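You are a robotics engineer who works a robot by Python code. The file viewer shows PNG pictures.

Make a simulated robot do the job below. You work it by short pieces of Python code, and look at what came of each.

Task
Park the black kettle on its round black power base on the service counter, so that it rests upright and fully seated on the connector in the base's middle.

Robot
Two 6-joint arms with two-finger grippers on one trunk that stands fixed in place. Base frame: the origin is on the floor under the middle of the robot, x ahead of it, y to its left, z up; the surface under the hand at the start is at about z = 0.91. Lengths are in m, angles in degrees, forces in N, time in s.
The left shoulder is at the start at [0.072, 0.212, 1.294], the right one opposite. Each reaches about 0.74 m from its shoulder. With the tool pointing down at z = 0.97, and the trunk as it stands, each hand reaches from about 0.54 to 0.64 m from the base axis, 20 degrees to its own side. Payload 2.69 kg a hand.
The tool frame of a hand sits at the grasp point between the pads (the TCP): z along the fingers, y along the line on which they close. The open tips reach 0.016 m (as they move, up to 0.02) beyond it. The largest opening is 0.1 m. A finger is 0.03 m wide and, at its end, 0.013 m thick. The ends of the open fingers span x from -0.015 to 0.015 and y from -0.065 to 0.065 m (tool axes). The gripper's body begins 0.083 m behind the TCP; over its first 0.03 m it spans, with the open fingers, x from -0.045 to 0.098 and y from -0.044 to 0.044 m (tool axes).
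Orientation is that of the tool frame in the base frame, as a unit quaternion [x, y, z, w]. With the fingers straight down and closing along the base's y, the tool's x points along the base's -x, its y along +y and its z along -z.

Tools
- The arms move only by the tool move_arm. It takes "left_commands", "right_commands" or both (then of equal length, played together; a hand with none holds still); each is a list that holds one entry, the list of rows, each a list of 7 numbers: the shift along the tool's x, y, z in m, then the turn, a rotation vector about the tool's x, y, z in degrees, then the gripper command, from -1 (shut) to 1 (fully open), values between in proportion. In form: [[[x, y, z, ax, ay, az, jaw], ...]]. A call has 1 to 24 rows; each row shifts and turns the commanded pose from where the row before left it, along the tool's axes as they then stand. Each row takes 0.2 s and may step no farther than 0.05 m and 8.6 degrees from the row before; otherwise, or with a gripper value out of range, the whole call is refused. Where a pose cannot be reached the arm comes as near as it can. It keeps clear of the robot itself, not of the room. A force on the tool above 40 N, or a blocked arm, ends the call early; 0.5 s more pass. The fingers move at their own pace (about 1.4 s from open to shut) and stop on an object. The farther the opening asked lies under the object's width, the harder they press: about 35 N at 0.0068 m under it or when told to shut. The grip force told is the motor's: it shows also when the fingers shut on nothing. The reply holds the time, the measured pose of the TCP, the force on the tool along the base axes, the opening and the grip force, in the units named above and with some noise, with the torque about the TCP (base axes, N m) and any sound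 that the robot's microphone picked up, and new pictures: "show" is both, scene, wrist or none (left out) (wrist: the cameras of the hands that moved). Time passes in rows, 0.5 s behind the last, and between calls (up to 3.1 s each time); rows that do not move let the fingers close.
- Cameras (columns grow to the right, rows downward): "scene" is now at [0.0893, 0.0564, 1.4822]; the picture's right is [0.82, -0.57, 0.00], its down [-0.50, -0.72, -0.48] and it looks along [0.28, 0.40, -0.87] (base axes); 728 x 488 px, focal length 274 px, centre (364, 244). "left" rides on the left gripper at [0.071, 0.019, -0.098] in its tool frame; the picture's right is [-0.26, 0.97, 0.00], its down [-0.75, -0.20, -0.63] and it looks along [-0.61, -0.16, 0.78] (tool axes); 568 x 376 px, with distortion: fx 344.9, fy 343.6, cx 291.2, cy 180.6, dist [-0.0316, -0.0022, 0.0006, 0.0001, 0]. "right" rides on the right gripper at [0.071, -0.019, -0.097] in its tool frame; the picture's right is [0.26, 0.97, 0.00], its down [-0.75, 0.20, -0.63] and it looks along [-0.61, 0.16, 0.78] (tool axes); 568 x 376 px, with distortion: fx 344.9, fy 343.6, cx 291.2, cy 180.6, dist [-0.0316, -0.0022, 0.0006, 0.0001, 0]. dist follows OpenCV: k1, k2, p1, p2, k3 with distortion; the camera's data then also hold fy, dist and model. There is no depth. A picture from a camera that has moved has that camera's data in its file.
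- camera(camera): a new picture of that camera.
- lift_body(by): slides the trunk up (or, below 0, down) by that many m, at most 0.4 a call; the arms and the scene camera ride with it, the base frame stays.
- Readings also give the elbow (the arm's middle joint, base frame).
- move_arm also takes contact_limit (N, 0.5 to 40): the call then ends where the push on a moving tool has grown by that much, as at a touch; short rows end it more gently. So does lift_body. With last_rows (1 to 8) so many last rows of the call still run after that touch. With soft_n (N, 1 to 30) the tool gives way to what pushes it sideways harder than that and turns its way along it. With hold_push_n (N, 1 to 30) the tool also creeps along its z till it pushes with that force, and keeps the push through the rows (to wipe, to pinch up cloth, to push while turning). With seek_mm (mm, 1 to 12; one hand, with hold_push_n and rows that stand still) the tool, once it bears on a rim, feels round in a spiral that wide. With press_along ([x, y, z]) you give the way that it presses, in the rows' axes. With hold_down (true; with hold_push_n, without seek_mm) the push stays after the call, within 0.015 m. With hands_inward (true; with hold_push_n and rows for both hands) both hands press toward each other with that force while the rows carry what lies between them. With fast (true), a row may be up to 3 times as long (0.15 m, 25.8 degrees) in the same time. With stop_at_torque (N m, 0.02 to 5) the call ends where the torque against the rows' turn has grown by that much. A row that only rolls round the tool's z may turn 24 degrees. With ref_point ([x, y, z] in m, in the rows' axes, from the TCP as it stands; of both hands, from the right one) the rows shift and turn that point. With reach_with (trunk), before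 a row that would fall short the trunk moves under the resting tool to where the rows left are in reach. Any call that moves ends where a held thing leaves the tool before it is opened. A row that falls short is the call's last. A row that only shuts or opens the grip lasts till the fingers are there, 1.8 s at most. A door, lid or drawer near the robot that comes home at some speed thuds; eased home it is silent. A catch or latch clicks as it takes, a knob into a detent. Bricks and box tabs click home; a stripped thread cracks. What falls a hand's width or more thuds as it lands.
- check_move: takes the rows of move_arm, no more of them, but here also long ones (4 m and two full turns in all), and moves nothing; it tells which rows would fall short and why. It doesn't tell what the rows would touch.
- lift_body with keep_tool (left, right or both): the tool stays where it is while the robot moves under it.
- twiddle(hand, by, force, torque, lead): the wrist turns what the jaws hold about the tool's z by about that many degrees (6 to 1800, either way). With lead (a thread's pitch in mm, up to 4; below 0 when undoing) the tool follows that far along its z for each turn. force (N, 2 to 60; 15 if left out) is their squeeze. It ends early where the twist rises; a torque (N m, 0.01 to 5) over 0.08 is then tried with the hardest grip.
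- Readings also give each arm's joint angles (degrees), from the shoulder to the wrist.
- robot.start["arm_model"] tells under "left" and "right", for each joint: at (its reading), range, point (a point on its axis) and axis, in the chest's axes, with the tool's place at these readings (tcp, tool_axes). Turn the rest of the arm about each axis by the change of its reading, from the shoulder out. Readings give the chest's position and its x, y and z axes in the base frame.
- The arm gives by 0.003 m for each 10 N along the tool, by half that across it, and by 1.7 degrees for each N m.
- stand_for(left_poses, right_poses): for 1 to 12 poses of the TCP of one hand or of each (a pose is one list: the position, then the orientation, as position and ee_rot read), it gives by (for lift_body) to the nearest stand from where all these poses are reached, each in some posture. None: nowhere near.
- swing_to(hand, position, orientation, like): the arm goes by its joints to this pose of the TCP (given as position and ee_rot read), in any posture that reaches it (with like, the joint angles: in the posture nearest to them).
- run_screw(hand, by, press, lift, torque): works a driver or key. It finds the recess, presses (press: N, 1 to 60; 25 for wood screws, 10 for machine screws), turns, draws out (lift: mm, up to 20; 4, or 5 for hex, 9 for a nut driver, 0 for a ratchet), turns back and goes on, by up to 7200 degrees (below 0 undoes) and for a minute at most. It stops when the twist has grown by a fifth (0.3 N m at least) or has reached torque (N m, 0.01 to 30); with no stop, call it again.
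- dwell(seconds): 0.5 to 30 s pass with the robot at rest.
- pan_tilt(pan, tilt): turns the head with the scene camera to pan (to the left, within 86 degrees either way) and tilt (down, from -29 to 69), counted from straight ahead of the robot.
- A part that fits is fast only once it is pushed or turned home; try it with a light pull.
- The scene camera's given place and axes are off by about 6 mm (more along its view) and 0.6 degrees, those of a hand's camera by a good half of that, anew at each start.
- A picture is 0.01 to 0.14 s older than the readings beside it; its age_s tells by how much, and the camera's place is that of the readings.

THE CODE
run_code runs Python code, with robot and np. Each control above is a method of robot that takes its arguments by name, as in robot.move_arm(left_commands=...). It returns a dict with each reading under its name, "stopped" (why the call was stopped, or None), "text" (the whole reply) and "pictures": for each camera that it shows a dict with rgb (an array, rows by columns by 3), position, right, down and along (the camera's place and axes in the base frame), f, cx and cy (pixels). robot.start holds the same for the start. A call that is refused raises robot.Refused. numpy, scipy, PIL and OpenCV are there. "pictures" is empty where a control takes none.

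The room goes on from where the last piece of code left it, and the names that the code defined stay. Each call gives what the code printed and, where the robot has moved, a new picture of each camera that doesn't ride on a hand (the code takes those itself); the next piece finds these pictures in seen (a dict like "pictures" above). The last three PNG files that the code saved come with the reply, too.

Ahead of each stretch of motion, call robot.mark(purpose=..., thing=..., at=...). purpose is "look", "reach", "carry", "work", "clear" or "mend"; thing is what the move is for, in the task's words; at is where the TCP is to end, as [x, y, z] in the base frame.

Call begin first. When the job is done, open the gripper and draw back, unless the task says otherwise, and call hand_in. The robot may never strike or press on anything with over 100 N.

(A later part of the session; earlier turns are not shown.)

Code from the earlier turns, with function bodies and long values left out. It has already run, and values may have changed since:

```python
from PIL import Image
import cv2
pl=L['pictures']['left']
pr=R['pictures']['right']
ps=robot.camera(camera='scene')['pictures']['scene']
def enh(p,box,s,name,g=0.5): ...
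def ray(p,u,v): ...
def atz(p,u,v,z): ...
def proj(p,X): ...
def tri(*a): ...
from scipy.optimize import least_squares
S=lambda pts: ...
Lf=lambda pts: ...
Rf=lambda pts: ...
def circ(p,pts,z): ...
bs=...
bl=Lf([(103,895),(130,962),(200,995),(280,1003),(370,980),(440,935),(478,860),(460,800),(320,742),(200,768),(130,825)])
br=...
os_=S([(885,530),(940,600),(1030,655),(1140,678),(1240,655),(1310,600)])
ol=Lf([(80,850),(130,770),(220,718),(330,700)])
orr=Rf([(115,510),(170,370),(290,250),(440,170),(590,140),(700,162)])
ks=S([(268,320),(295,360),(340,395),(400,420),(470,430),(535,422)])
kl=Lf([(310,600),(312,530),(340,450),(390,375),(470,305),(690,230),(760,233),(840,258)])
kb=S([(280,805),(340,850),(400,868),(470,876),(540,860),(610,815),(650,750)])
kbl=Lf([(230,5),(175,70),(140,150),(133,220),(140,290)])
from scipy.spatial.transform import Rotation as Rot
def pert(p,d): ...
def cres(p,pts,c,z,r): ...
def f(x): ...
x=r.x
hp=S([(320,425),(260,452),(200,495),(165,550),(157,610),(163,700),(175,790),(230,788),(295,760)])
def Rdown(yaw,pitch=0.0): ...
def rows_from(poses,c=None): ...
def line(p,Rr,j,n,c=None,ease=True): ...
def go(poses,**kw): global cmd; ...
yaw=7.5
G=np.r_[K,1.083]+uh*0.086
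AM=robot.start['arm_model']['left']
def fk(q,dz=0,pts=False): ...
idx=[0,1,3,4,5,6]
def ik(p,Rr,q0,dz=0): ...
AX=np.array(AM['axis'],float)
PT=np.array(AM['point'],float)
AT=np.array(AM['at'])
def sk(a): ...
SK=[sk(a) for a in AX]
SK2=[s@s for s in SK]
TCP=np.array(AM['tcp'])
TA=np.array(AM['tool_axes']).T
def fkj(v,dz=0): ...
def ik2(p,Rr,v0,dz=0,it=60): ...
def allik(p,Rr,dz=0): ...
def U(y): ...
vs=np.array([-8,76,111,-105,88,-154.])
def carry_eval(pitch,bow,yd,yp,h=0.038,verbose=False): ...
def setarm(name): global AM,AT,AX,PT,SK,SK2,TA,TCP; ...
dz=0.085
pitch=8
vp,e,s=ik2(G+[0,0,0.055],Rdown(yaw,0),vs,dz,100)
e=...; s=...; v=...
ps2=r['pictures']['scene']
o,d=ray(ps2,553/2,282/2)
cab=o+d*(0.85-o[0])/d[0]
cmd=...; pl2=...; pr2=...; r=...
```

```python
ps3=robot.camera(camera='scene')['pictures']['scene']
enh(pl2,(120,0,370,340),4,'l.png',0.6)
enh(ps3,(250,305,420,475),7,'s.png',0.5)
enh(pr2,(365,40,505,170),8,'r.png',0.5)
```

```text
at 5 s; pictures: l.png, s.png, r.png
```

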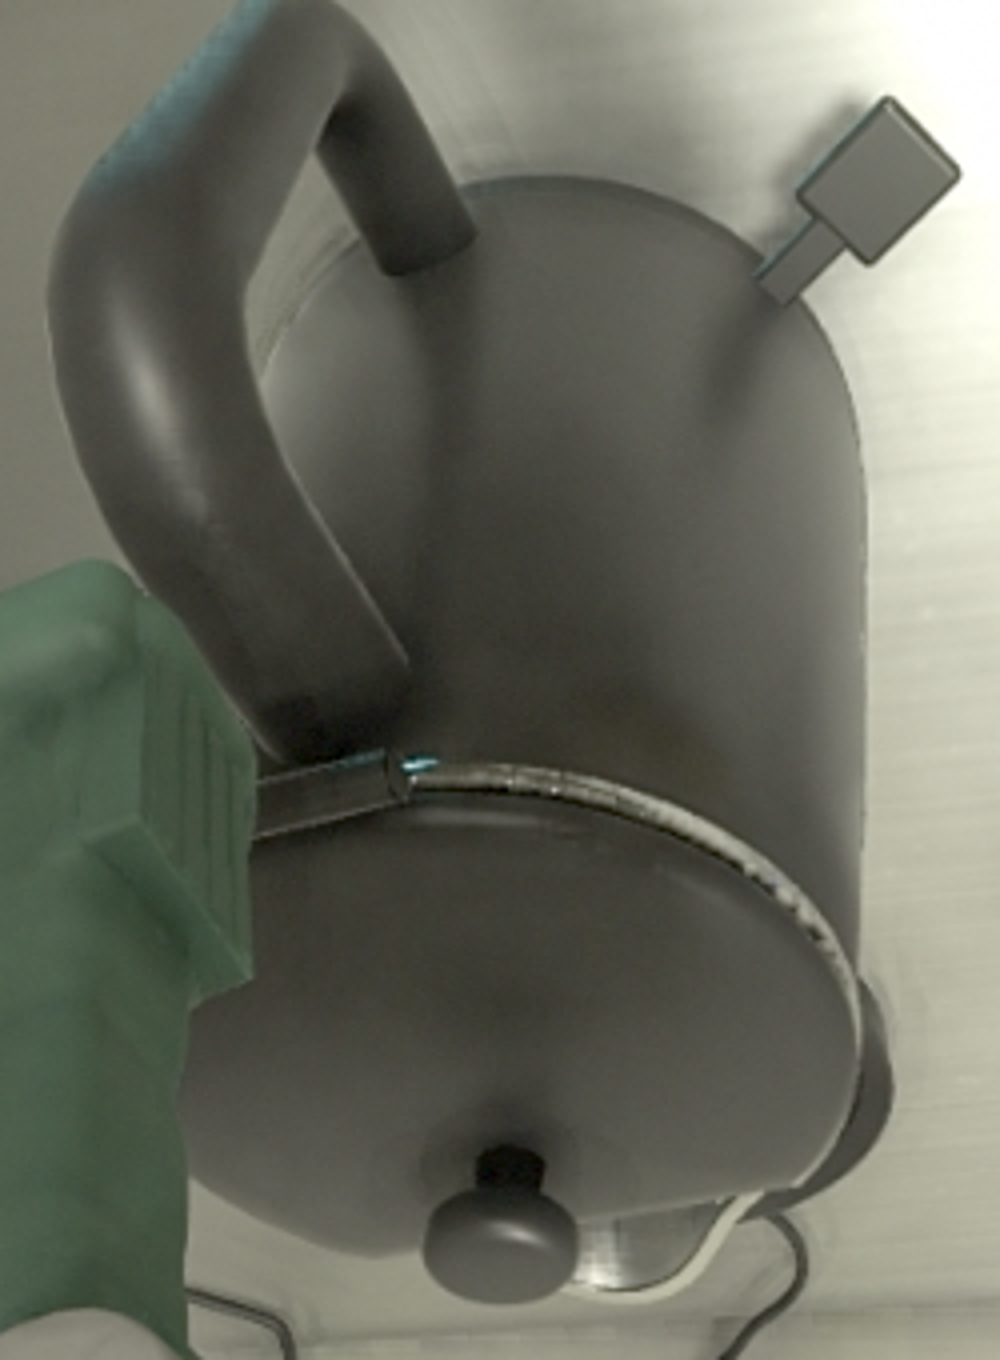

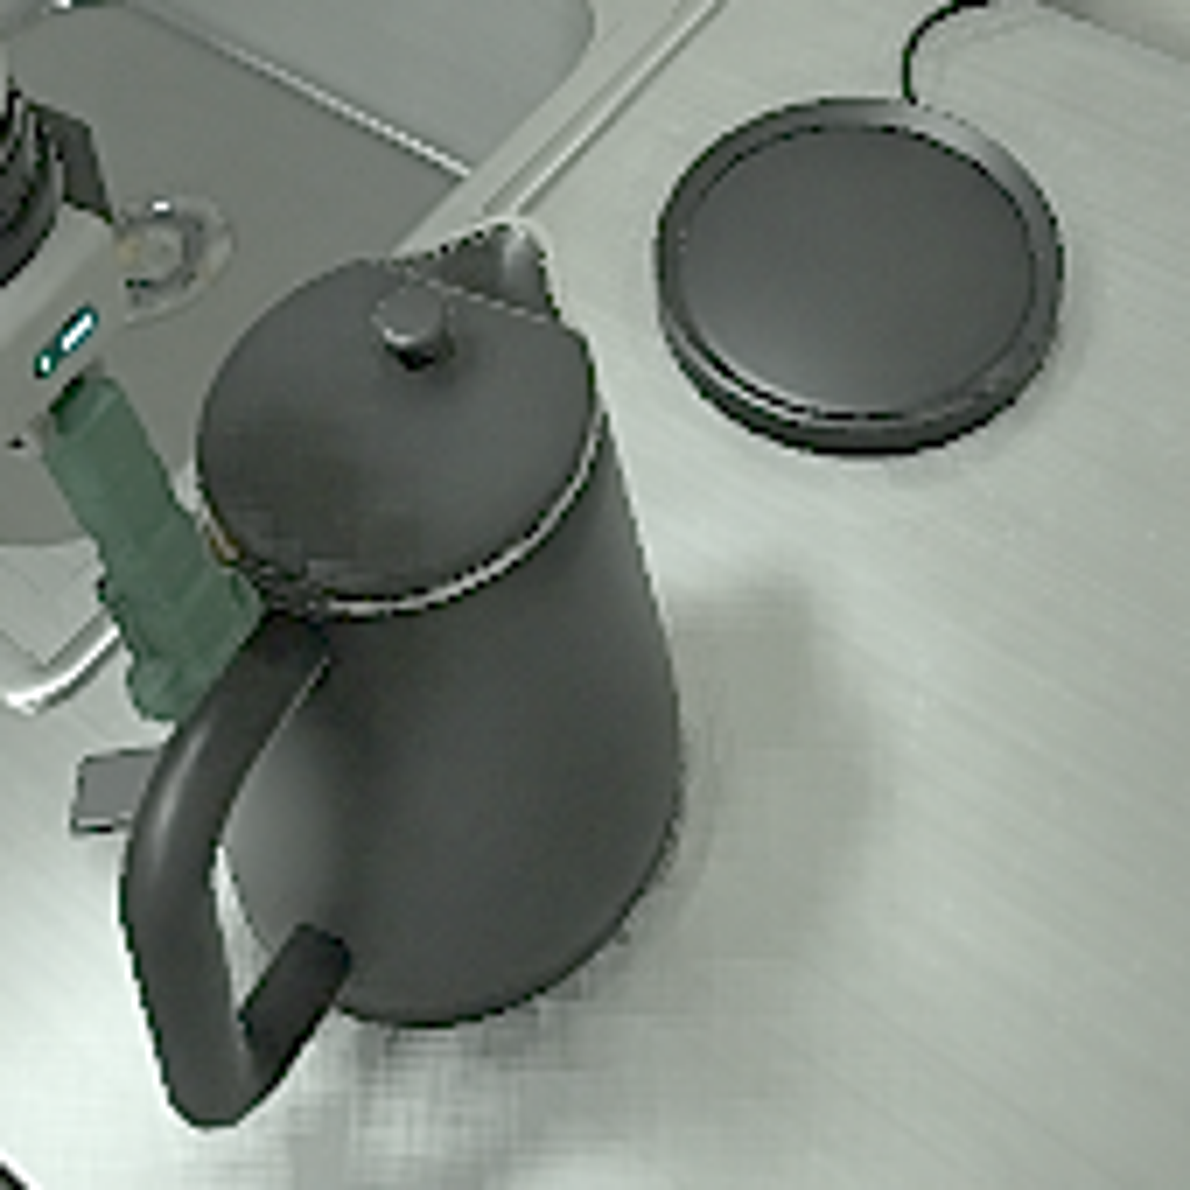

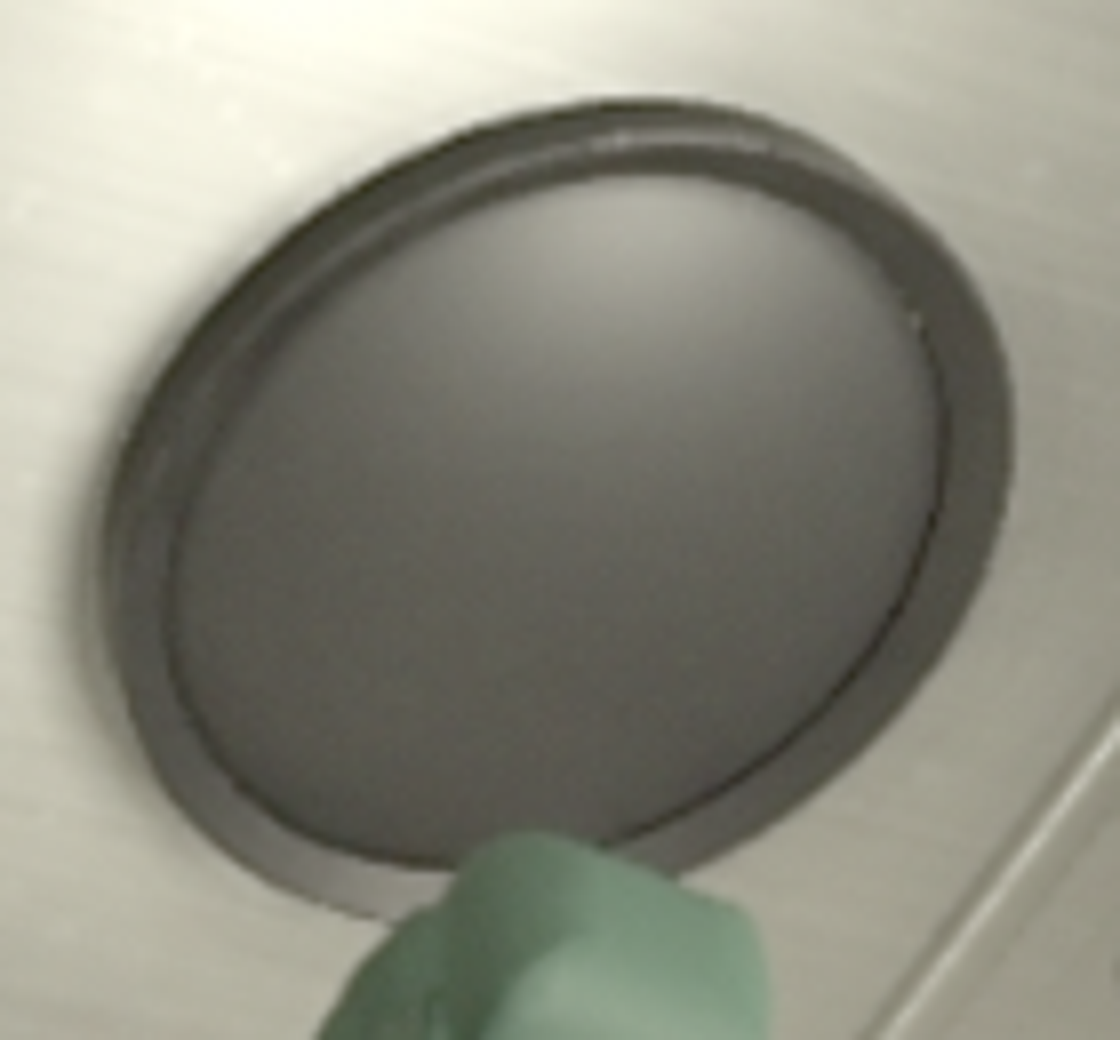

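```python
def pert2(p,d):
    q=dict(p);C=np.stack([p['right'],p['down'],p['along']],1)
    q['position']=p['position']+C@d[:3];C2=C@Rot.from_rotvec(d[3:6]).as_matrix()
    q['right'],q['down'],q['along']=C2.T;return q
L2=lambda pts:[(120+x/4,y/4) for x,y in pts]
S3=lambda pts:[(250+x/7,305+y/7) for x,y in pts]
R2=lambda pts:[(365+x/8,40+y/8) for x,y in pts]
kl_2=L2([(420,777),(500,776),(580,788),(660,815),(740,858),(800,910),(845,980)])
kb_2=L2([(470,184),(550,176),(640,188),(720,228),(820,325),(852,400),(275,360),(310,295),(350,245)])
ks_3=S3([(205,520),(230,555),(340,606),(410,603),(480,578),(540,535),(580,470),(598,415)])
kb_3=S3([(350,1012),(430,1027),(510,1010),(580,970),(640,905),(675,830),(250,935)])
bs_3=S3([(850,126),(760,145),(700,195),(680,270),(705,345),(770,400),(870,417),(960,392),(1020,335),(1033,265),(1005,195),(930,142)])
os_3=S3([(690,380),(750,428),(870,455),(960,438),(1025,385)])
br_2=R2([(172,600),(185,700),(240,790),(330,848),(430,866),(640,832),(760,758),(860,665),(925,550),(945,430),(920,325),(850,240),(750,188),(640,176),(500,205),(370,272),(260,370),(195,480)])
or_2=R2([(125,440),(210,320),(340,200),(480,125),(640,97),(740,108)])
def mk(x): return dict(s=pert2(ps,x[0:6]),s3=pert2(ps3,x[0:6]),l=pert2(pl,x[6:12]),l2=pert2(pl2,x[6:12]),r=pert2(pr,x[12:18]),r2=pert2(pr2,x[12:18]))
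def ptres(X,*obs):
    return np.concatenate([(proj(p,X)[0]-np.array(uv))/0.8 for p,uv in obs])
def f2(x):
    c=mk(x)
    B=x[18:20];zb,rb,zt,ro=x[20:24];K=x[24:26];rk,zl,rl=x[26:29];kn=x[29:32];hg=x[32:35]
    out=[x[0:3]/[0.004,0.004,0.008],x[3:6]/np.radians(0.5),x[6:9]/0.003,x[9:12]/np.radians(0.35),x[12:15]/0.003,x[15:18]/np.radians(0.35),[(zt-0.91)/0.005]]
    for k,pts in(('s',bs),('s3',bs_3),('l',bl),('r',br),('r2',br_2)): out.append(cres(c[k],pts,B,zb,rb)/(1.5 if k[0]=='s' else 1))
    for k,pts in(('s',os_),('s3',os_3),('l',ol),('r',orr),('r2',or_2)): out.append(cres(c[k],pts,B,zt,ro)/(1.5 if k[0]=='s' else 1))
    for k,pts in(('s',kb),('s3',kb_3),('l',kbl),('l2',kb_2)): out.append(cres(c[k],pts,K,zt+0.002,rk)/(1.5 if k[0]=='s' else 1))
    for k,pts in(('s',ks),('s3',ks_3),('l',kl),('l2',kl_2)): out.append(cres(c[k],pts,K,zl,rl)/(1.5 if k[0]=='s' else 1))
    out.append(ptres(kn,(c['s'],S([(506,178)])[0]),(c['s3'],S3([(411,322)])[0]),(c['l2'],L2([(501,1245)])[0])))
    out.append(ptres(hg,(c['l'],Lf([(665,226)])[0]),(c['l2'],L2([(398,776)])[0])))
    return np.concatenate(out)
x0=np.r_[np.zeros(18),x[18:29],0.39,0.40,1.13,0.31,0.408,1.10]
r=least_squares(f2,x0,x_scale=0.01); x2=r.x
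print(np.round(x2[:18].reshape(3,6),4)); print(np.round(x2[18:],4), r.cost,len(r.fun))
print(np.round(np.sqrt(np.diag(np.linalg.inv(r.jac.T@r.jac)))[18:],4))
C=mk(x2);K2=x2[24:26]
hl2=L2([(335,715),(255,580),(175,450),(148,300),(215,165),(300,55),(365,120),(428,250)])
hs3=S3([(295,640),(235,715),(180,810),(168,890),(190,1000),(212,1090),(270,1020),(322,945)])
hl1=Lf([(535,215),(525,110),(510,5)])
def inplane(p,pts,ang):
    u=U(ang);n=np.array([-u[1],u[0],0]);o_=[]
    for pt in pts:
        o,d=ray(p,*pt); t=((np.r_[K2,0]-o)@n)/(d@n); P=o+d*t
        o_.append((float(round((P-np.r_[K2,0])@u,3)),float(round(P[2],3))))
    return o_
for ang in (6,8,10,12,14,16,18):
    print(ang)
    for k,pts in(('s',hp),('s3',hs3),('l2',hl2),('l',hl1)):print('  ',k,inplane(C[k],pts,ang))
```

```text
[[ 0.017  -0.0134  0.0157 -0.0332  0.0615  0.0589]
 [-0.0594  0.0413  0.0176  0.006  -0.0064 -0.0027]
 [-0.0155  0.0019 -0.0211  0.0305 -0.0306 -0.0178]]
[0.6093 0.2585 0.9811 0.0685 0.9799 0.0821 0.3718 0.2978 0.0544 1.1748
 0.0582 0.3756 0.2995 1.1733 0.3027 0.3096 1.1839] 2690.105350053704 180
[0.0029 0.0022 0.0026 0.0004 0.0024 0.0008 0.0023 0.0018 0.0004 0.0021
 0.0008 0.0025 0.0019 0.002  0.0022 0.0018 0.0019]
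6
   s [(0.076, 1.174), (0.093, 1.179), (0.11, 1.179), (0.12, 1.171), (0.124, 1.155), (0.125, 1.125), (0.125, 1.089), (0.108, 1.072), (0.085, 1.061)]
   s3 [(0.037, 1.13), (0.061, 1.137), (0.083, 1.136), (0.093, 1.118), (0.098, 1.073), (0.102, 1.031), (0.08, 1.018), (0.057, 1.01)]
   l2 [(0.05, 1.151), (0.066, 1.152), (0.079, 1.154), (0.089, 1.147), (0.092, 1.124), (0.093, 1.089), (0.082, 1.074), (0.063, 1.067)]
   l [(0.084, 1.21), (0.095, 1.212), (0.104, 1.213)]
8
   s [(0.079, 1.178), (0.096, 1.184), (0.113, 1.185), (0.123, 1.177), (0.127, 1.162), (0.129, 1.133), (0.128, 1.097), (0.111, 1.079), (0.088, 1.067)]
   s3 [(0.039, 1.133), (0.063, 1.142), (0.085, 1.142), (0.095, 1.126), (0.101, 1.082), (0.104, 1.041), (0.082, 1.026), (0.059, 1.015)]
   l2 [(0.048, 1.147), (0.064, 1.148), (0.077, 1.149), (0.087, 1.141), (0.09, 1.116), (0.092, 1.079), (0.08, 1.064), (0.061, 1.059)]
   l [(0.09, 1.224), (0.1, 1.227), (0.108, 1.229)]
10
   s [(0.082, 1.182), (0.1, 1.189), (0.117, 1.191), (0.127, 1.184), (0.131, 1.17), (0.132, 1.141), (0.132, 1.106), (0.115, 1.087), (0.091, 1.074)]
   s3 [(0.04, 1.136), (0.065, 1.147), (0.088, 1.149), (0.098, 1.133), (0.103, 1.091), (0.107, 1.051), (0.085, 1.034), (0.061, 1.021)]
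   l2 [(0.046, 1.144), (0.062, 1.144), (0.076, 1.144), (0.085, 1.135), (0.089, 1.108), (0.09, 1.069), (0.078, 1.055), (0.059, 1.052)]
   l [(0.097, 1.239), (0.106, 1.244), (0.114, 1.246)]
12
   s [(0.085, 1.187), (0.103, 1.194), (0.121, 1.197), (0.131, 1.191), (0.135, 1.177), (0.137, 1.149), (0.136, 1.116), (0.119, 1.096), (0.095, 1.081)]
   s3 [(0.041, 1.139), (0.067, 1.152), (0.09, 1.156), (0.101, 1.141), (0.106, 1.1), (0.11, 1.061), (0.087, 1.042), (0.063, 1.027)]
   l2 [(0.044, 1.142), (0.06, 1.14), (0.074, 1.14), (0.084, 1.129), (0.088, 1.101), (0.089, 1.059), (0.077, 1.046), (0.057, 1.045)]
   l [(0.106, 1.258), (0.113, 1.262), (0.12, 1.265)]
14
   s [(0.089, 1.192), (0.108, 1.2), (0.125, 1.204), (0.136, 1.199), (0.14, 1.186), (0.141, 1.158), (0.141, 1.126), (0.123, 1.105), (0.099, 1.089)]
   s3 [(0.043, 1.143), (0.069, 1.158), (0.093, 1.163), (0.103, 1.15), (0.109, 1.11), (0.113, 1.072), (0.09, 1.051), (0.065, 1.034)]
   l2 [(0.043, 1.139), (0.058, 1.137), (0.072, 1.135), (0.083, 1.124), (0.087, 1.094), (0.088, 1.05), (0.075, 1.037), (0.055, 1.039)]
   l [(0.116, 1.279), (0.122, 1.284), (0.127, 1.287)]
16
   s [(0.093, 1.198), (0.112, 1.207), (0.13, 1.212), (0.141, 1.207), (0.145, 1.194), (0.146, 1.168), (0.146, 1.136), (0.128, 1.115), (0.104, 1.097)]
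   s3 [(0.045, 1.147), (0.072, 1.164), (0.096, 1.171), (0.107, 1.159), (0.112, 1.12), (0.116, 1.083), (0.093, 1.061), (0.068, 1.041)]
   l2 [(0.041, 1.137), (0.057, 1.133), (0.071, 1.131), (0.082, 1.118), (0.086, 1.087), (0.087, 1.04), (0.074, 1.029), (0.054, 1.033)]
   l [(0.128, 1.306), (0.132, 1.309), (0.134, 1.311)]
18
   s [(0.098, 1.204), (0.118, 1.214), (0.136, 1.22), (0.147, 1.216), (0.151, 1.204), (0.152, 1.179), (0.152, 1.148), (0.134, 1.126), (0.109, 1.106)]
   s3 [(0.047, 1.151), (0.075, 1.17), (0.1, 1.18), (0.11, 1.169), (0.116, 1.131), (0.12, 1.096), (0.096, 1.071), (0.071, 1.049)]
   l2 [(0.04, 1.134), (0.056, 1.13), (0.07, 1.127), (0.081, 1.113), (0.085, 1.08), (0.086, 1.031), (0.073, 1.021), (0.052, 1.027)]
   l [(0.144, 1.339), (0.144, 1.339), (0.144, 1.339)]
at 5 s; pictures: none, as the robot has not moved
```

```python
for z in (0.91,):
    print('bottom: s',circ(ps,kb,z),'l',circ(pl,kbl,z),'| s3',circ(ps3,kb_3,z),'l2',circ(pl2,kb_2,z))
for z in (1.09,1.10,1.11):
    print('lid',z,'s',circ(ps,ks,z),'l',circ(pl,kl,z),'| s3',circ(ps3,ks_3,z),'l2',circ(pl2,kl_2,z))
print('base',circ(ps,bs,.92),circ(ps3,bs_3,.92),circ(pr,br,.92),circ(pr2,br_2,.92))
kb_s2=[(x/2,y/2) for x,y in [(535,838),(565,845),(600,835),(630,810),(646,775)]]
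print('s2 bottom',circ(ps2,kb_s2,0.91))
def ortho(p,z,x0=0.2,x1=0.8,y0=0.15,y1=0.6,res=0.001):
    xs=np.arange(x1,x0,-res);ys=np.arange(y1,y0,-res);Y,X=np.meshgrid(ys,xs)
    uv=proj(p,np.stack([X.ravel(),Y.ravel(),np.full(X.size,z)],1)).astype(np.float32).reshape(*X.shape,2)-0.5
    return ((cv2.remap(p['rgb'],uv[...,0],uv[...,1],cv2.INTER_CUBIC)/255.)**0.6*255).astype(np.uint8)
Image.fromarray(np.hstack([ortho(p,0.91) for p in (ps,ps2,ps3)])).save('o.png')
Image.fromarray(np.hstack([ortho(p,0.91) for p in (pl,pl2)])).save('o2.png')
```

```text
bottom: s (array([0.3675, 0.4096, 0.0776]), np.float64(0.0004)) l (array([0.3715, 0.3978, 0.0771]), np.float64(0.0003)) | s3 (array([0.3869, 0.3528, 0.0814]), np.float64(0.0004)) l2 (array([0.3875, 0.3435, 0.0777]), np.float64(0.0004))
lid 1.09 s (array([0.3777, 0.4227, 0.0617]), np.float64(0.0002)) l (array([0.3776, 0.4031, 0.0611]), np.float64(0.0001)) | s3 (array([0.3906, 0.3594, 0.0614]), np.float64(0.0004)) l2 (array([0.3972, 0.3415, 0.0611]), np.float64(0.0002))
lid 1.1 s (array([0.3704, 0.4133, 0.0601]), np.float64(0.0002)) l (array([0.3705, 0.3996, 0.0585]), np.float64(0.0001)) | s3 (array([0.3856, 0.3535, 0.0602]), np.float64(0.0004)) l2 (array([0.3847, 0.3455, 0.0569]), np.float64(0.0002))
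lid 1.11 s (array([0.363 , 0.404 , 0.0585]), np.float64(0.0002)) l (array([0.3633, 0.3962, 0.0559]), np.float64(0.0001)) | s3 (array([0.3807, 0.3476, 0.059 ]), np.float64(0.0004)) l2 (array([0.3721, 0.3494, 0.0527]), np.float64(0.0002))
base (array([0.6446, 0.344 , 0.0803]), np.float64(0.001)) (array([0.6427, 0.3412, 0.0797]), np.float64(0.0007)) (array([0.6478, 0.3314, 0.0791]), np.float64(0.0008)) (array([0.6473, 0.332 , 0.0789]), np.float64(0.0005))
s2 bottom (array([0.3695, 0.4074, 0.0783]), np.float64(0.0002))
at 5 s; pictures: o.png, o2.png
```

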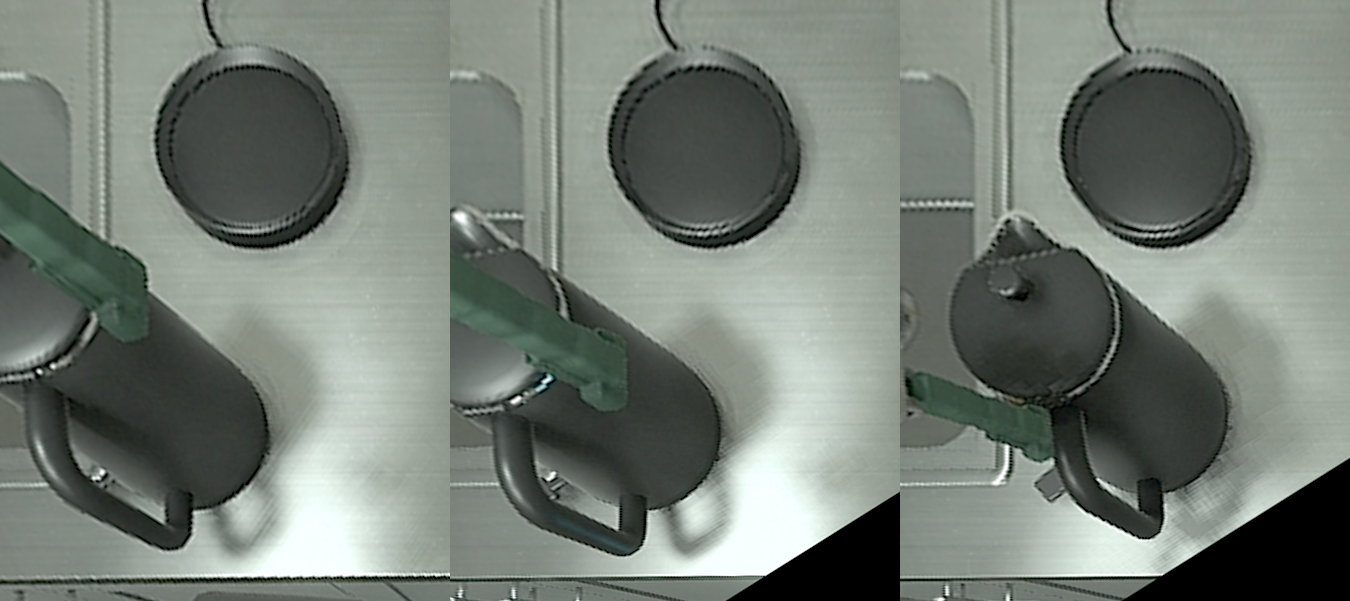

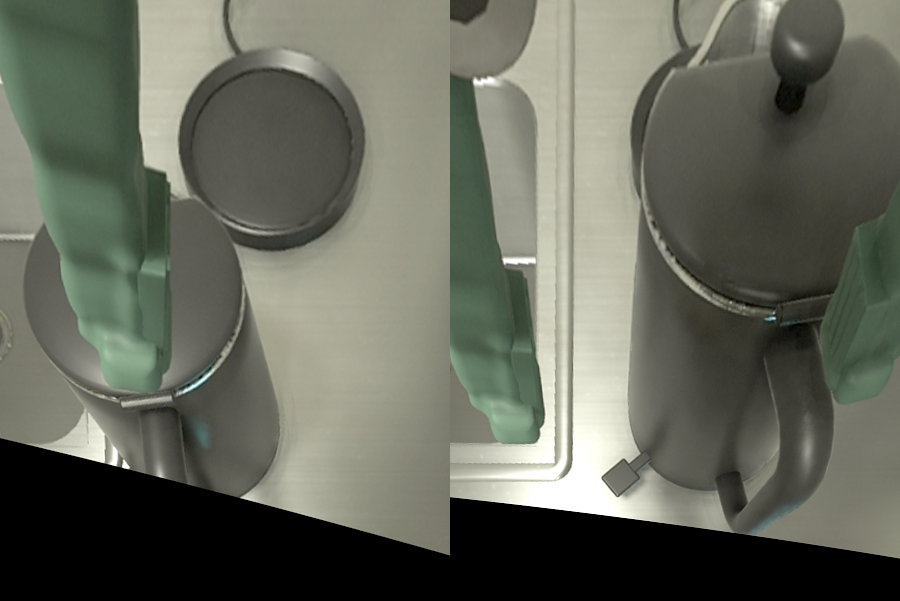

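```python
def f3(x):
    c=mk(x)
    B=x[18:20];zb,rb,zt,ro=x[20:24];K=x[24:26];rk,zl,rl=x[26:29];kn=x[29:32];Kn=x[32:34]
    out=[x[0:3]/[0.004,0.004,0.008],x[3:6]/np.radians(0.5),x[6:9]/0.003,x[9:12]/np.radians(0.35),x[12:15]/0.003,x[15:18]/np.radians(0.35),[(zt-0.91)/0.005]]
    for k,pts in(('s',bs),('s3',bs_3),('l',bl),('r',br),('r2',br_2)): out.append(cres(c[k],pts,B,zb,rb)/(1.5 if k[0]=='s' else 1))
    for k,pts in(('s',os_),('s3',os_3),('l',ol),('r',orr),('r2',or_2)): out.append(cres(c[k],pts,B,zt,ro)/(1.5 if k[0]=='s' else 1))
    for k,pts,kk in(('s',kb,K),('s3',kb_3,Kn),('l',kbl,K),('l2',kb_2,Kn)): out.append(cres(c[k],pts,kk,zt+0.002,rk)/(1.5 if k[0]=='s' else 1))
    for k,pts,kk in(('s',ks,K),('s3',ks_3,Kn),('l',kl,K),('l2',kl_2,Kn)): out.append(cres(c[k],pts,kk,zl,rl)/(1.5 if k[0]=='s' else 1))
    out.append(ptres(kn,(c['s3'],S3([(411,322)])[0]),(c['l2'],L2([(501,1245)])[0])))
    return np.concatenate(out)
x0=np.r_[np.zeros(18),x[18:29],0.41,0.35,1.13,0.387,0.345]
r=least_squares(f3,x0,x_scale=0.01); x2=r.x
print(np.round(x2[:18].reshape(3,6),4)); print(np.round(x2[18:],4), r.cost,len(r.fun))
print(np.round(np.sqrt(np.diag(np.linalg.inv(r.jac.T@r.jac)))[18:],4))
C=mk(x2);K2=x2[32:34]
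print('knob dir',np.degrees(np.arctan2(*(x2[29:31]-K2)[::-1])))
for ang in (6,8,10,12,14,16,18):
    print(ang)
    for k,pts in(('s3',hs3),('l2',hl2)):print('  ',k,inplane(C[k],pts,ang))
lev=tri((C['s3'],*S3([(78,822)])[0]),(C['l2'],*L2([(888,100)])[0]));print('lever',lev)
print('lever at start would be at',(proj(C['s'],lev[0]+np.r_[x2[24:26]-K2,0])-[310,100])*7)
q=robot.camera(camera='left')['pictures']['left']
print('diff',np.abs(cv2.GaussianBlur(q['rgb'],(5,5),0).astype(float)-cv2.GaussianBlur(pl2['rgb'],(5,5),0)).mean())
enh(q,(0,0,568,376),2,'l.png',0.6)
```

```text
[[ 0.006   0.0017  0.0062 -0.0029  0.0046  0.0046]
 [ 0.0001  0.002  -0.0032  0.0003  0.0058  0.001 ]
 [ 0.0023 -0.0006  0.0013  0.0006  0.0004 -0.0025]]
[0.6462 0.3333 0.9186 0.0789 0.9074 0.0899 0.3729 0.4024 0.0789 1.0998
 0.0592 0.4017 0.3476 1.1275 0.3899 0.345 ] 36.63945864759906 174
[0.003  0.0027 0.0027 0.0004 0.0027 0.0008 0.0025 0.0026 0.0007 0.0023
 0.0006 0.003  0.0022 0.0023 0.0024 0.0022]
knob dir 12.05175133383906
6
   s3 [(0.056, 1.071), (0.081, 1.074), (0.105, 1.068), (0.115, 1.046), (0.119, 0.993), (0.121, 0.944), (0.097, 0.935), (0.072, 0.931)]
   l2 [(0.066, 1.093), (0.09, 1.096), (0.11, 1.099), (0.124, 1.088), (0.128, 1.052), (0.13, 0.998), (0.112, 0.974), (0.083, 0.963)]
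8
   s3 [(0.058, 1.075), (0.084, 1.08), (0.107, 1.075), (0.118, 1.054), (0.121, 1.003), (0.124, 0.955), (0.099, 0.943), (0.074, 0.937)]
   l2 [(0.063, 1.089), (0.087, 1.09), (0.108, 1.092), (0.122, 1.079), (0.126, 1.041), (0.127, 0.983), (0.11, 0.96), (0.08, 0.953)]
10
   s3 [(0.06, 1.08), (0.086, 1.086), (0.11, 1.083), (0.12, 1.063), (0.124, 1.013), (0.126, 0.966), (0.102, 0.953), (0.077, 0.944)]
   l2 [(0.06, 1.085), (0.084, 1.084), (0.105, 1.085), (0.119, 1.071), (0.124, 1.03), (0.125, 0.969), (0.107, 0.947), (0.077, 0.943)]
12
   s3 [(0.062, 1.084), (0.089, 1.093), (0.113, 1.092), (0.124, 1.073), (0.127, 1.024), (0.13, 0.978), (0.105, 0.962), (0.079, 0.952)]
   l2 [(0.058, 1.081), (0.082, 1.079), (0.102, 1.078), (0.117, 1.062), (0.122, 1.019), (0.123, 0.955), (0.105, 0.934), (0.075, 0.934)]
14
   s3 [(0.064, 1.089), (0.092, 1.1), (0.117, 1.101), (0.127, 1.083), (0.131, 1.035), (0.133, 0.99), (0.108, 0.972), (0.082, 0.96)]
   l2 [(0.056, 1.078), (0.079, 1.074), (0.1, 1.072), (0.115, 1.055), (0.12, 1.009), (0.122, 0.942), (0.102, 0.922), (0.072, 0.925)]
16
   s3 [(0.067, 1.095), (0.095, 1.107), (0.121, 1.11), (0.131, 1.094), (0.135, 1.047), (0.137, 1.003), (0.112, 0.983), (0.085, 0.968)]
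   l2 [(0.054, 1.075), (0.077, 1.07), (0.098, 1.066), (0.114, 1.047), (0.119, 0.999), (0.12, 0.929), (0.101, 0.911), (0.07, 0.917)]
18
   s3 [(0.07, 1.1), (0.099, 1.115), (0.125, 1.12), (0.135, 1.105), (0.139, 1.06), (0.142, 1.017), (0.116, 0.995), (0.089, 0.977)]
   l2 [(0.052, 1.072), (0.075, 1.065), (0.097, 1.06), (0.112, 1.039), (0.117, 0.989), (0.119, 0.916), (0.099, 0.899), (0.068, 0.909)]
lever (array([0.30146557, 0.43359878, 0.92819534]), [np.float64(0.0015130032991331759), np.float64(0.0015130032991331195)])
lever at start would be at [[110.24203218 616.76157315]]
diff 5.7213877235041455
at 5 s; pictures: l.png
```

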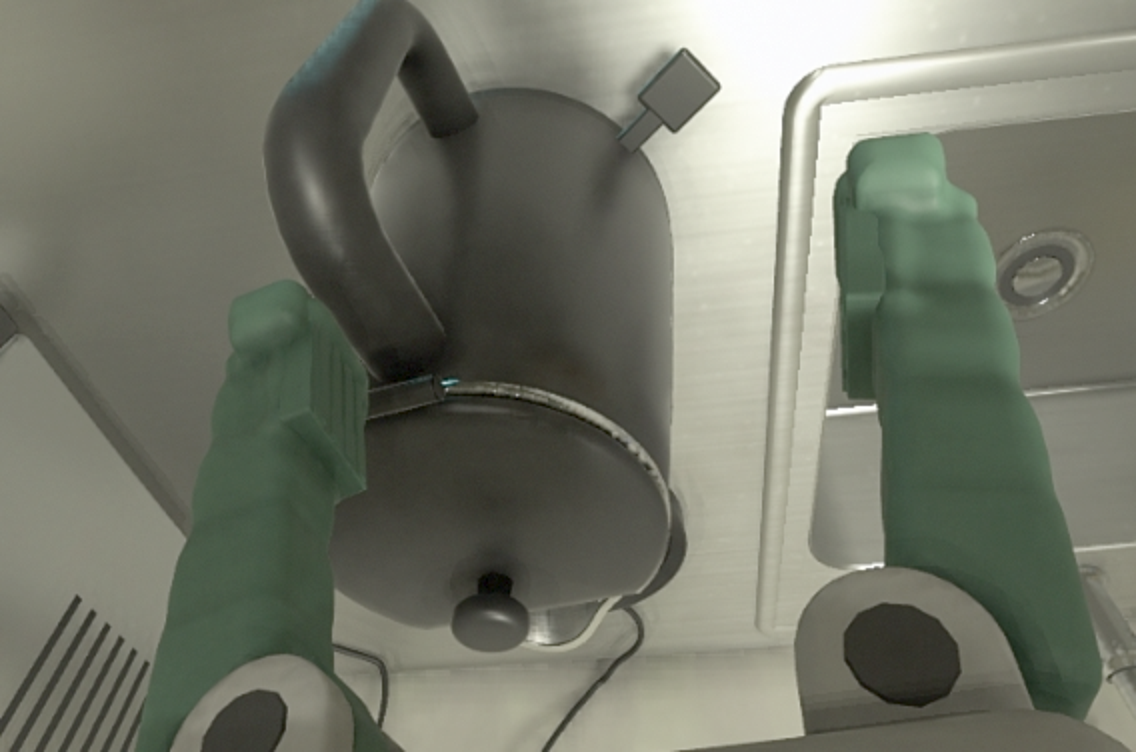

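```python
K=K2.copy();Bc=x2[18:20].copy();yaw=10.0;dz=0.086;pitch=8
G=np.r_[K,1.083]+U(yaw)*0.086;print(G)
def bez(P,s):
    P=[np.array(p,float) for p in P]
    while len(P)>1:P=[a+(b-a)*s for a,b in zip(P[:-1],P[1:])]
    return P[0]
def ease(s): return 0.4*s+0.6*(0.5-0.5*np.cos(np.pi*s))
p0=cmd['p']
appr=[]
n=9
for i in range(1,n+1):
    s=ease(i/n)
    p=bez([p0,np.r_[G[:2],p0[2]-0.005],np.r_[G[:2],p0[2]-0.01],G],s)
    appr.append((p,Rdown(7.5+(yaw-7.5)*s,pitch*s),1.0 if s<0.4 else 1.0-0.7*(s-0.4)/0.6))
v=np.array([-9.3,90.2,113.1,-93.1,81.7,-152.1])
for p,Rr,j in appr:
    v,e,s=ik2(p,Rr,v,dz,100);print(np.round(p,3),round(j,2),np.round(v),round(e,4),round(s,3))
vs=v
for pt in (8,12):
  for bow in (0,0.03,0.05,0.07):
    print(pt,bow,[float(a) for a in carry_eval(pt,bow,22,2)])
print(robot.check_move(left_commands=[rows_from(appr)[0]])['text'])
```

```text
[0.30525098 0.33011531 1.083     ]
[0.291 0.38  1.137] 1.0 [  -5.   86.  115.  -96.   87. -149.] 0.0 0.036
[0.295 0.366 1.135] 1.0 [  -1.   81.  117. -100.   92. -146.] 0.0 0.041
[0.299 0.353 1.133] 1.0 [   2.   76.  119. -103.   97. -143.] 0.0 0.046
[0.302 0.342 1.129] 0.97 [   3.   72.  121. -106.   99. -140.] 0.0 0.049
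[0.304 0.335 1.122] 0.8 [   4.   69.  123. -109.  101. -139.] 0.0 0.051
[0.305 0.332 1.113] 0.63 [   3.   67.  123. -112.  100. -139.] 0.0 0.053
[0.305 0.33  1.102] 0.49 [   1.   65.  124. -115.   99. -140.] 0.0 0.055
[0.305 0.33  1.091] 0.37 [  -0.   64.  124. -117.   98. -140.] 0.0 0.057
[0.305 0.33  1.083] 0.3 [  -1.   62.  124. -119.   98. -141.] 0.0 0.058
8 0 [114.7, -159.7, 0.0, 0.054]
8 0.03 [111.0, -160.3, 0.0, 0.054]
8 0.05 [109.0, -161.9, 0.0, 0.054]
8 0.07 [107.3, -164.5, 0.0, 0.054]
12 0 [111.9, -158.0, 0.0, 0.05]
12 0.03 [108.2, -158.5, 0.0, 0.05]
12 0.05 [106.5, -160.0, 0.0, 0.05]
12 0.07 [105.2, -162.3, 0.0, 0.05]
every row is in reach
at 5 s; pictures: scene
```

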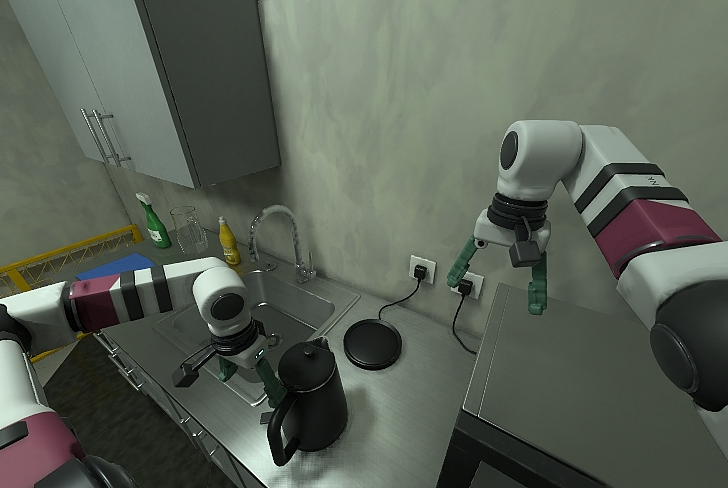

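```python
pitch=12
appr=[];n=9
for i in range(1,n+1):
    s=ease(i/n)
    p=bez([p0,np.r_[G[:2],p0[2]-0.002],np.r_[G[:2],p0[2]-0.008],G],s)
    appr.append((p,Rdown(7.5+(yaw-7.5)*s,pitch*s),1.0 if s<0.35 else 1.0-0.8*(s-0.35)/0.65))
ck=robot.check_move(left_commands=[rows_from(appr)[0]])['text'];print(ck)
assert 'every row' in ck
robot.mark(purpose='reach',thing='black kettle (handle)',at=[float(a) for a in G])
r=go(appr,show='both')
pl3=r['pictures']['left'];ps4=r['pictures']['scene']
def draw(p,curves,box,s,name,g=0.6):
    im=np.array(enh(p,box,s,name,g))
    for X,col in curves:
        for u,v in (proj(p,X)-box[:2])*s:
            if abs(u)<5000 and abs(v)<5000: cv2.circle(im,(int(u),int(v)),2,col,-1)
    Image.fromarray(im).save(name)
def ring(c,z,r,n=72):
    a=np.linspace(0,2*np.pi,n);return np.stack([c[0]+r*np.cos(a),c[1]+r*np.sin(a),np.full(n,z)],1)
HB=[(0.06,1.083),(0.072,1.085),(0.085,1.085),(0.107,1.084),(0.12,1.067),(0.124,1.02),(0.125,0.968),(0.104,0.95),(0.077,0.944)]
hand=lambda K,yw:np.array([np.r_[K,z]+U(yw)*rr for rr,z in HB])
cv=[(ring(K,x2[27],x2[28]),(255,0,0)),(ring(K,x2[22]+0.002,x2[26]),(255,0,0)),(hand(K,yaw),(255,255,0)),(np.array([r['left_position']]),(0,255,255))]
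draw(pert2(pl3,x2[6:12]),cv,(0,0,568,376),2,'l.png')
draw(pert2(ps4,x2[0:6]),cv,(250,305,420,475),6,'s.png')
```

```text
every row is in reach
time_s: 7.5
left_position: [0.3044, 0.329, 1.0815]
left_ee_rot: [-0.086, 0.991, 0.008, 0.101]
left_force: [0.4, 0.1, 0.0]
left_torque: [0.03, -0.01, 0.01]
left_grip_width: 0.0601
left_gripper_force: 0.1
left_joint angles: [-4.4, 64.5, 0.0, 126.3, -121.1, 92.4, -139.2]
left_elbow: [0.0786, 0.471, 1.2559]
right_position: [0.5233, 0.0542, 1.34]
right_ee_rot: [0.001, 1.0, -0.001, 0.0]
right_force: [0.6, -0.1, 0.0]
right_torque: [-0.01, 0.04, 0.0]
right_grip_width: 0.0998
right_gripper_force: 0.1
right_joint angles: [106.1, -0.3, 0.0, 14.6, -156.9, 112.9, -152.5]
right_elbow: [0.3426, -0.0895, 1.4752]
left joints allow a turn about the tool's z of: [30.0, -310.0]
trunk travel left (down, up): [-0.937, 0.003]
chest position: [-0.0, 0.0, 1.3796]
chest axes: [[1.0, 0.0, 0.0], [0.0, 1.0, -0.0002], [0.0, 0.0002, 1.0]]
head pan, tilt: [32.1, 30.0]
at 8 s; pictures: scene, l.png, s.png
```

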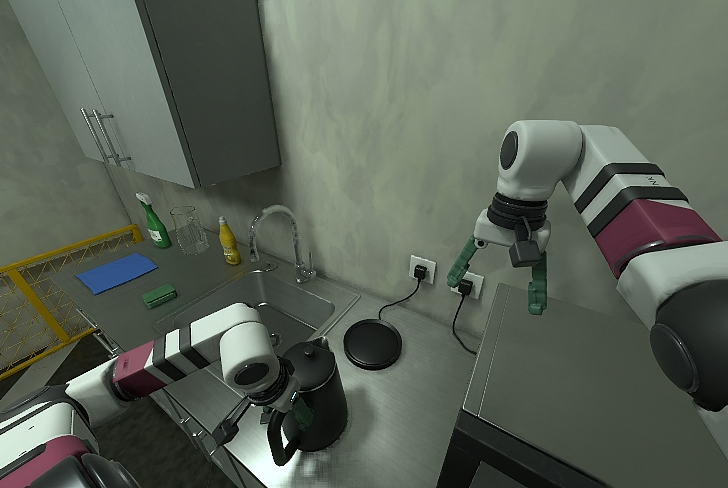

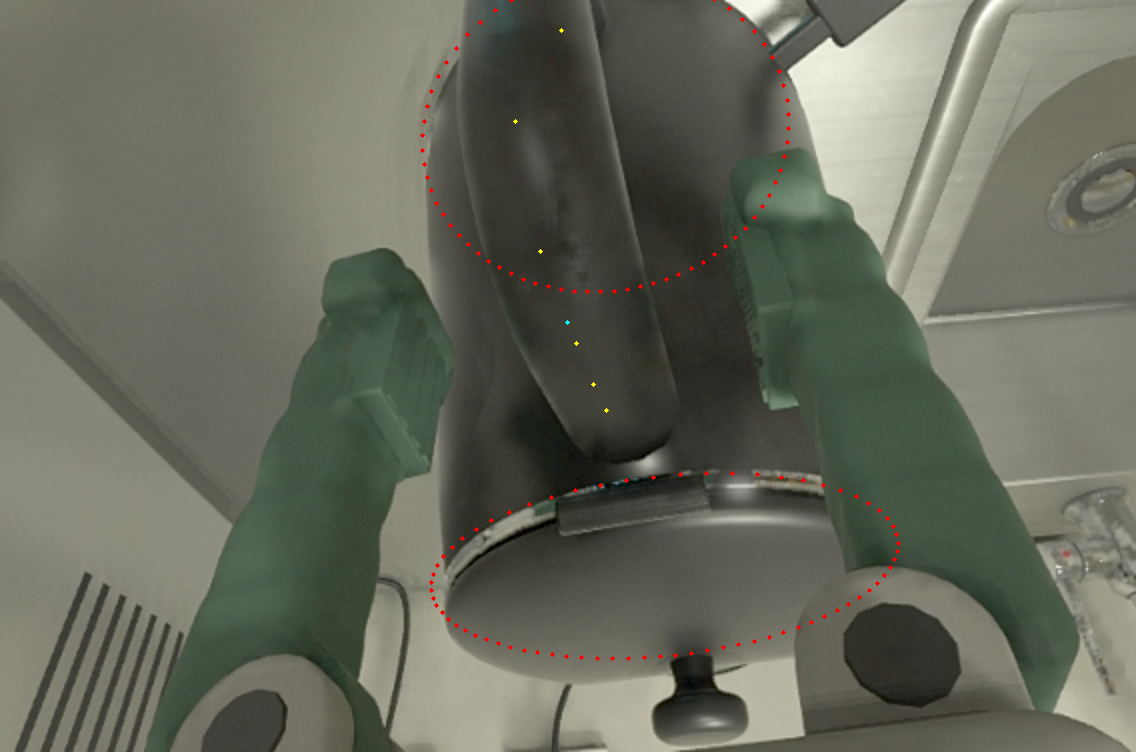

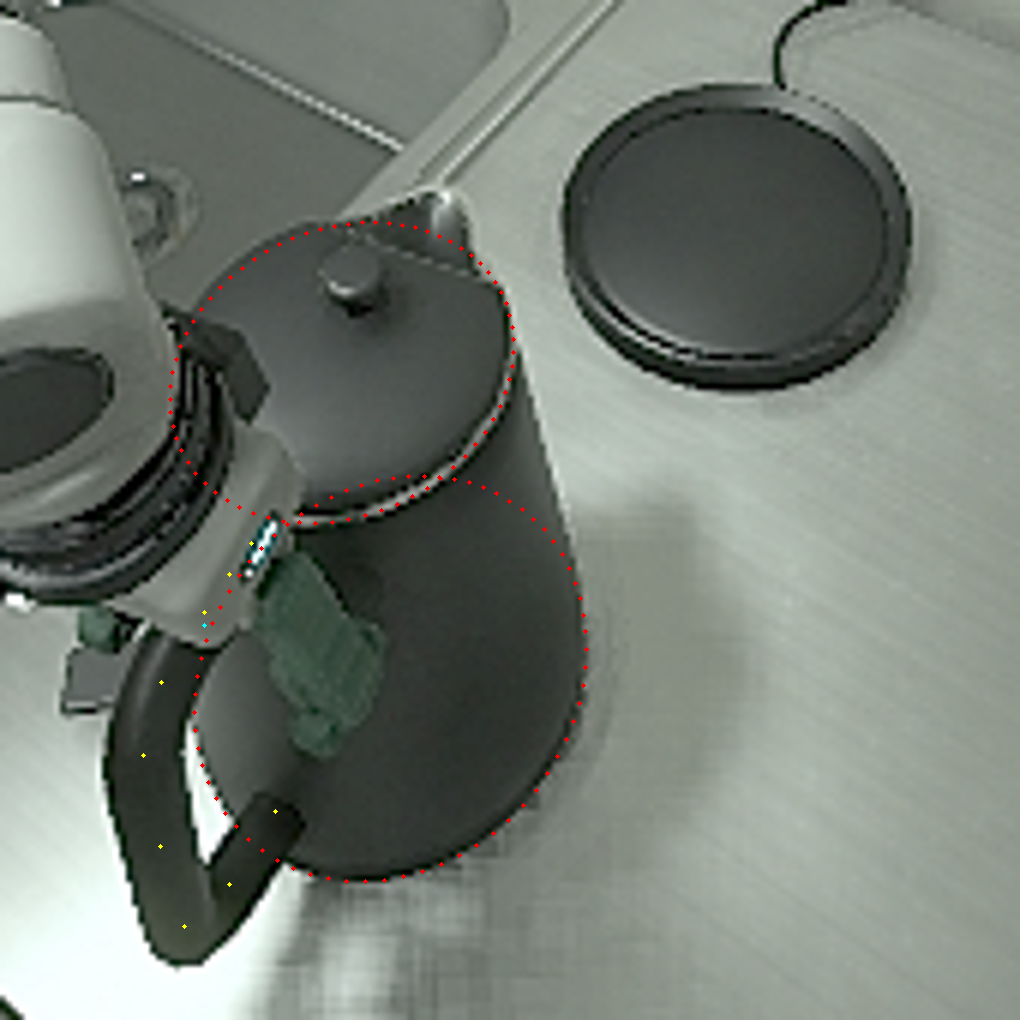

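```python
Gc=cmd['p']+cmd['R'].apply([0,0.002,0])+[0,0,0.001]
r=go([(Gc,cmd['R'],0.0),(Gc,cmd['R'],-1.0),(Gc,cmd['R'],-1.0)],show='both')
rg=r;pl4=r['pictures']['left'];ps5=r['pictures']['scene']
cv=cv[:3]+[(np.array([r['left_position']]),(0,255,255))]
draw(pert2(pl4,x2[6:12]),cv,(0,0,568,376),2,'l.png')
draw(pert2(ps5,x2[0:6]),cv,(250,305,420,475),6,'s.png')
```

```text
time_s: 9.2
left_position: [0.304, 0.3323, 1.0833]
left_ee_rot: [-0.086, 0.991, 0.011, 0.106]
left_force: [-0.2, 1.2, 1.1]
left_mean force: [-1.46, 1.33, 0.57]
left_torque: [0.07, -0.02, 0.02]
left_grip_width: 0.0161
left_gripper_force: 34.8
left_joint angles: [-5.0, 65.8, 0.0, 126.8, -120.8, 91.2, -138.7]
left_elbow: [0.0767, 0.4784, 1.2605]
right_position: [0.5244, 0.0545, 1.3396]
right_ee_rot: [0.001, 1.0, -0.001, 0.0]
right_force: [-0.5, 0.5, 0.0]
right_mean force: [0.11, -0.24, 0.22]
right_torque: [-0.01, -0.02, -0.01]
right_grip_width: 0.0998
right_gripper_force: 0.0
right_joint angles: [106.1, -0.4, 0.0, 14.6, -156.9, 112.9, -152.5]
right_elbow: [0.3426, -0.0895, 1.4752]
left joints allow a turn about the tool's z of: [30.0, -310.0]
trunk travel left (down, up): [-0.937, 0.003]
chest position: [-0.0003, 0.0003, 1.3796]
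chest axes: [[1.0, 0.0003, 0.0002], [-0.0003, 1.0, -0.0005], [-0.0002, 0.0005, 1.0]]
head pan, tilt: [32.1, 30.0]
at 9 s; pictures: scene, l.png, s.png
```

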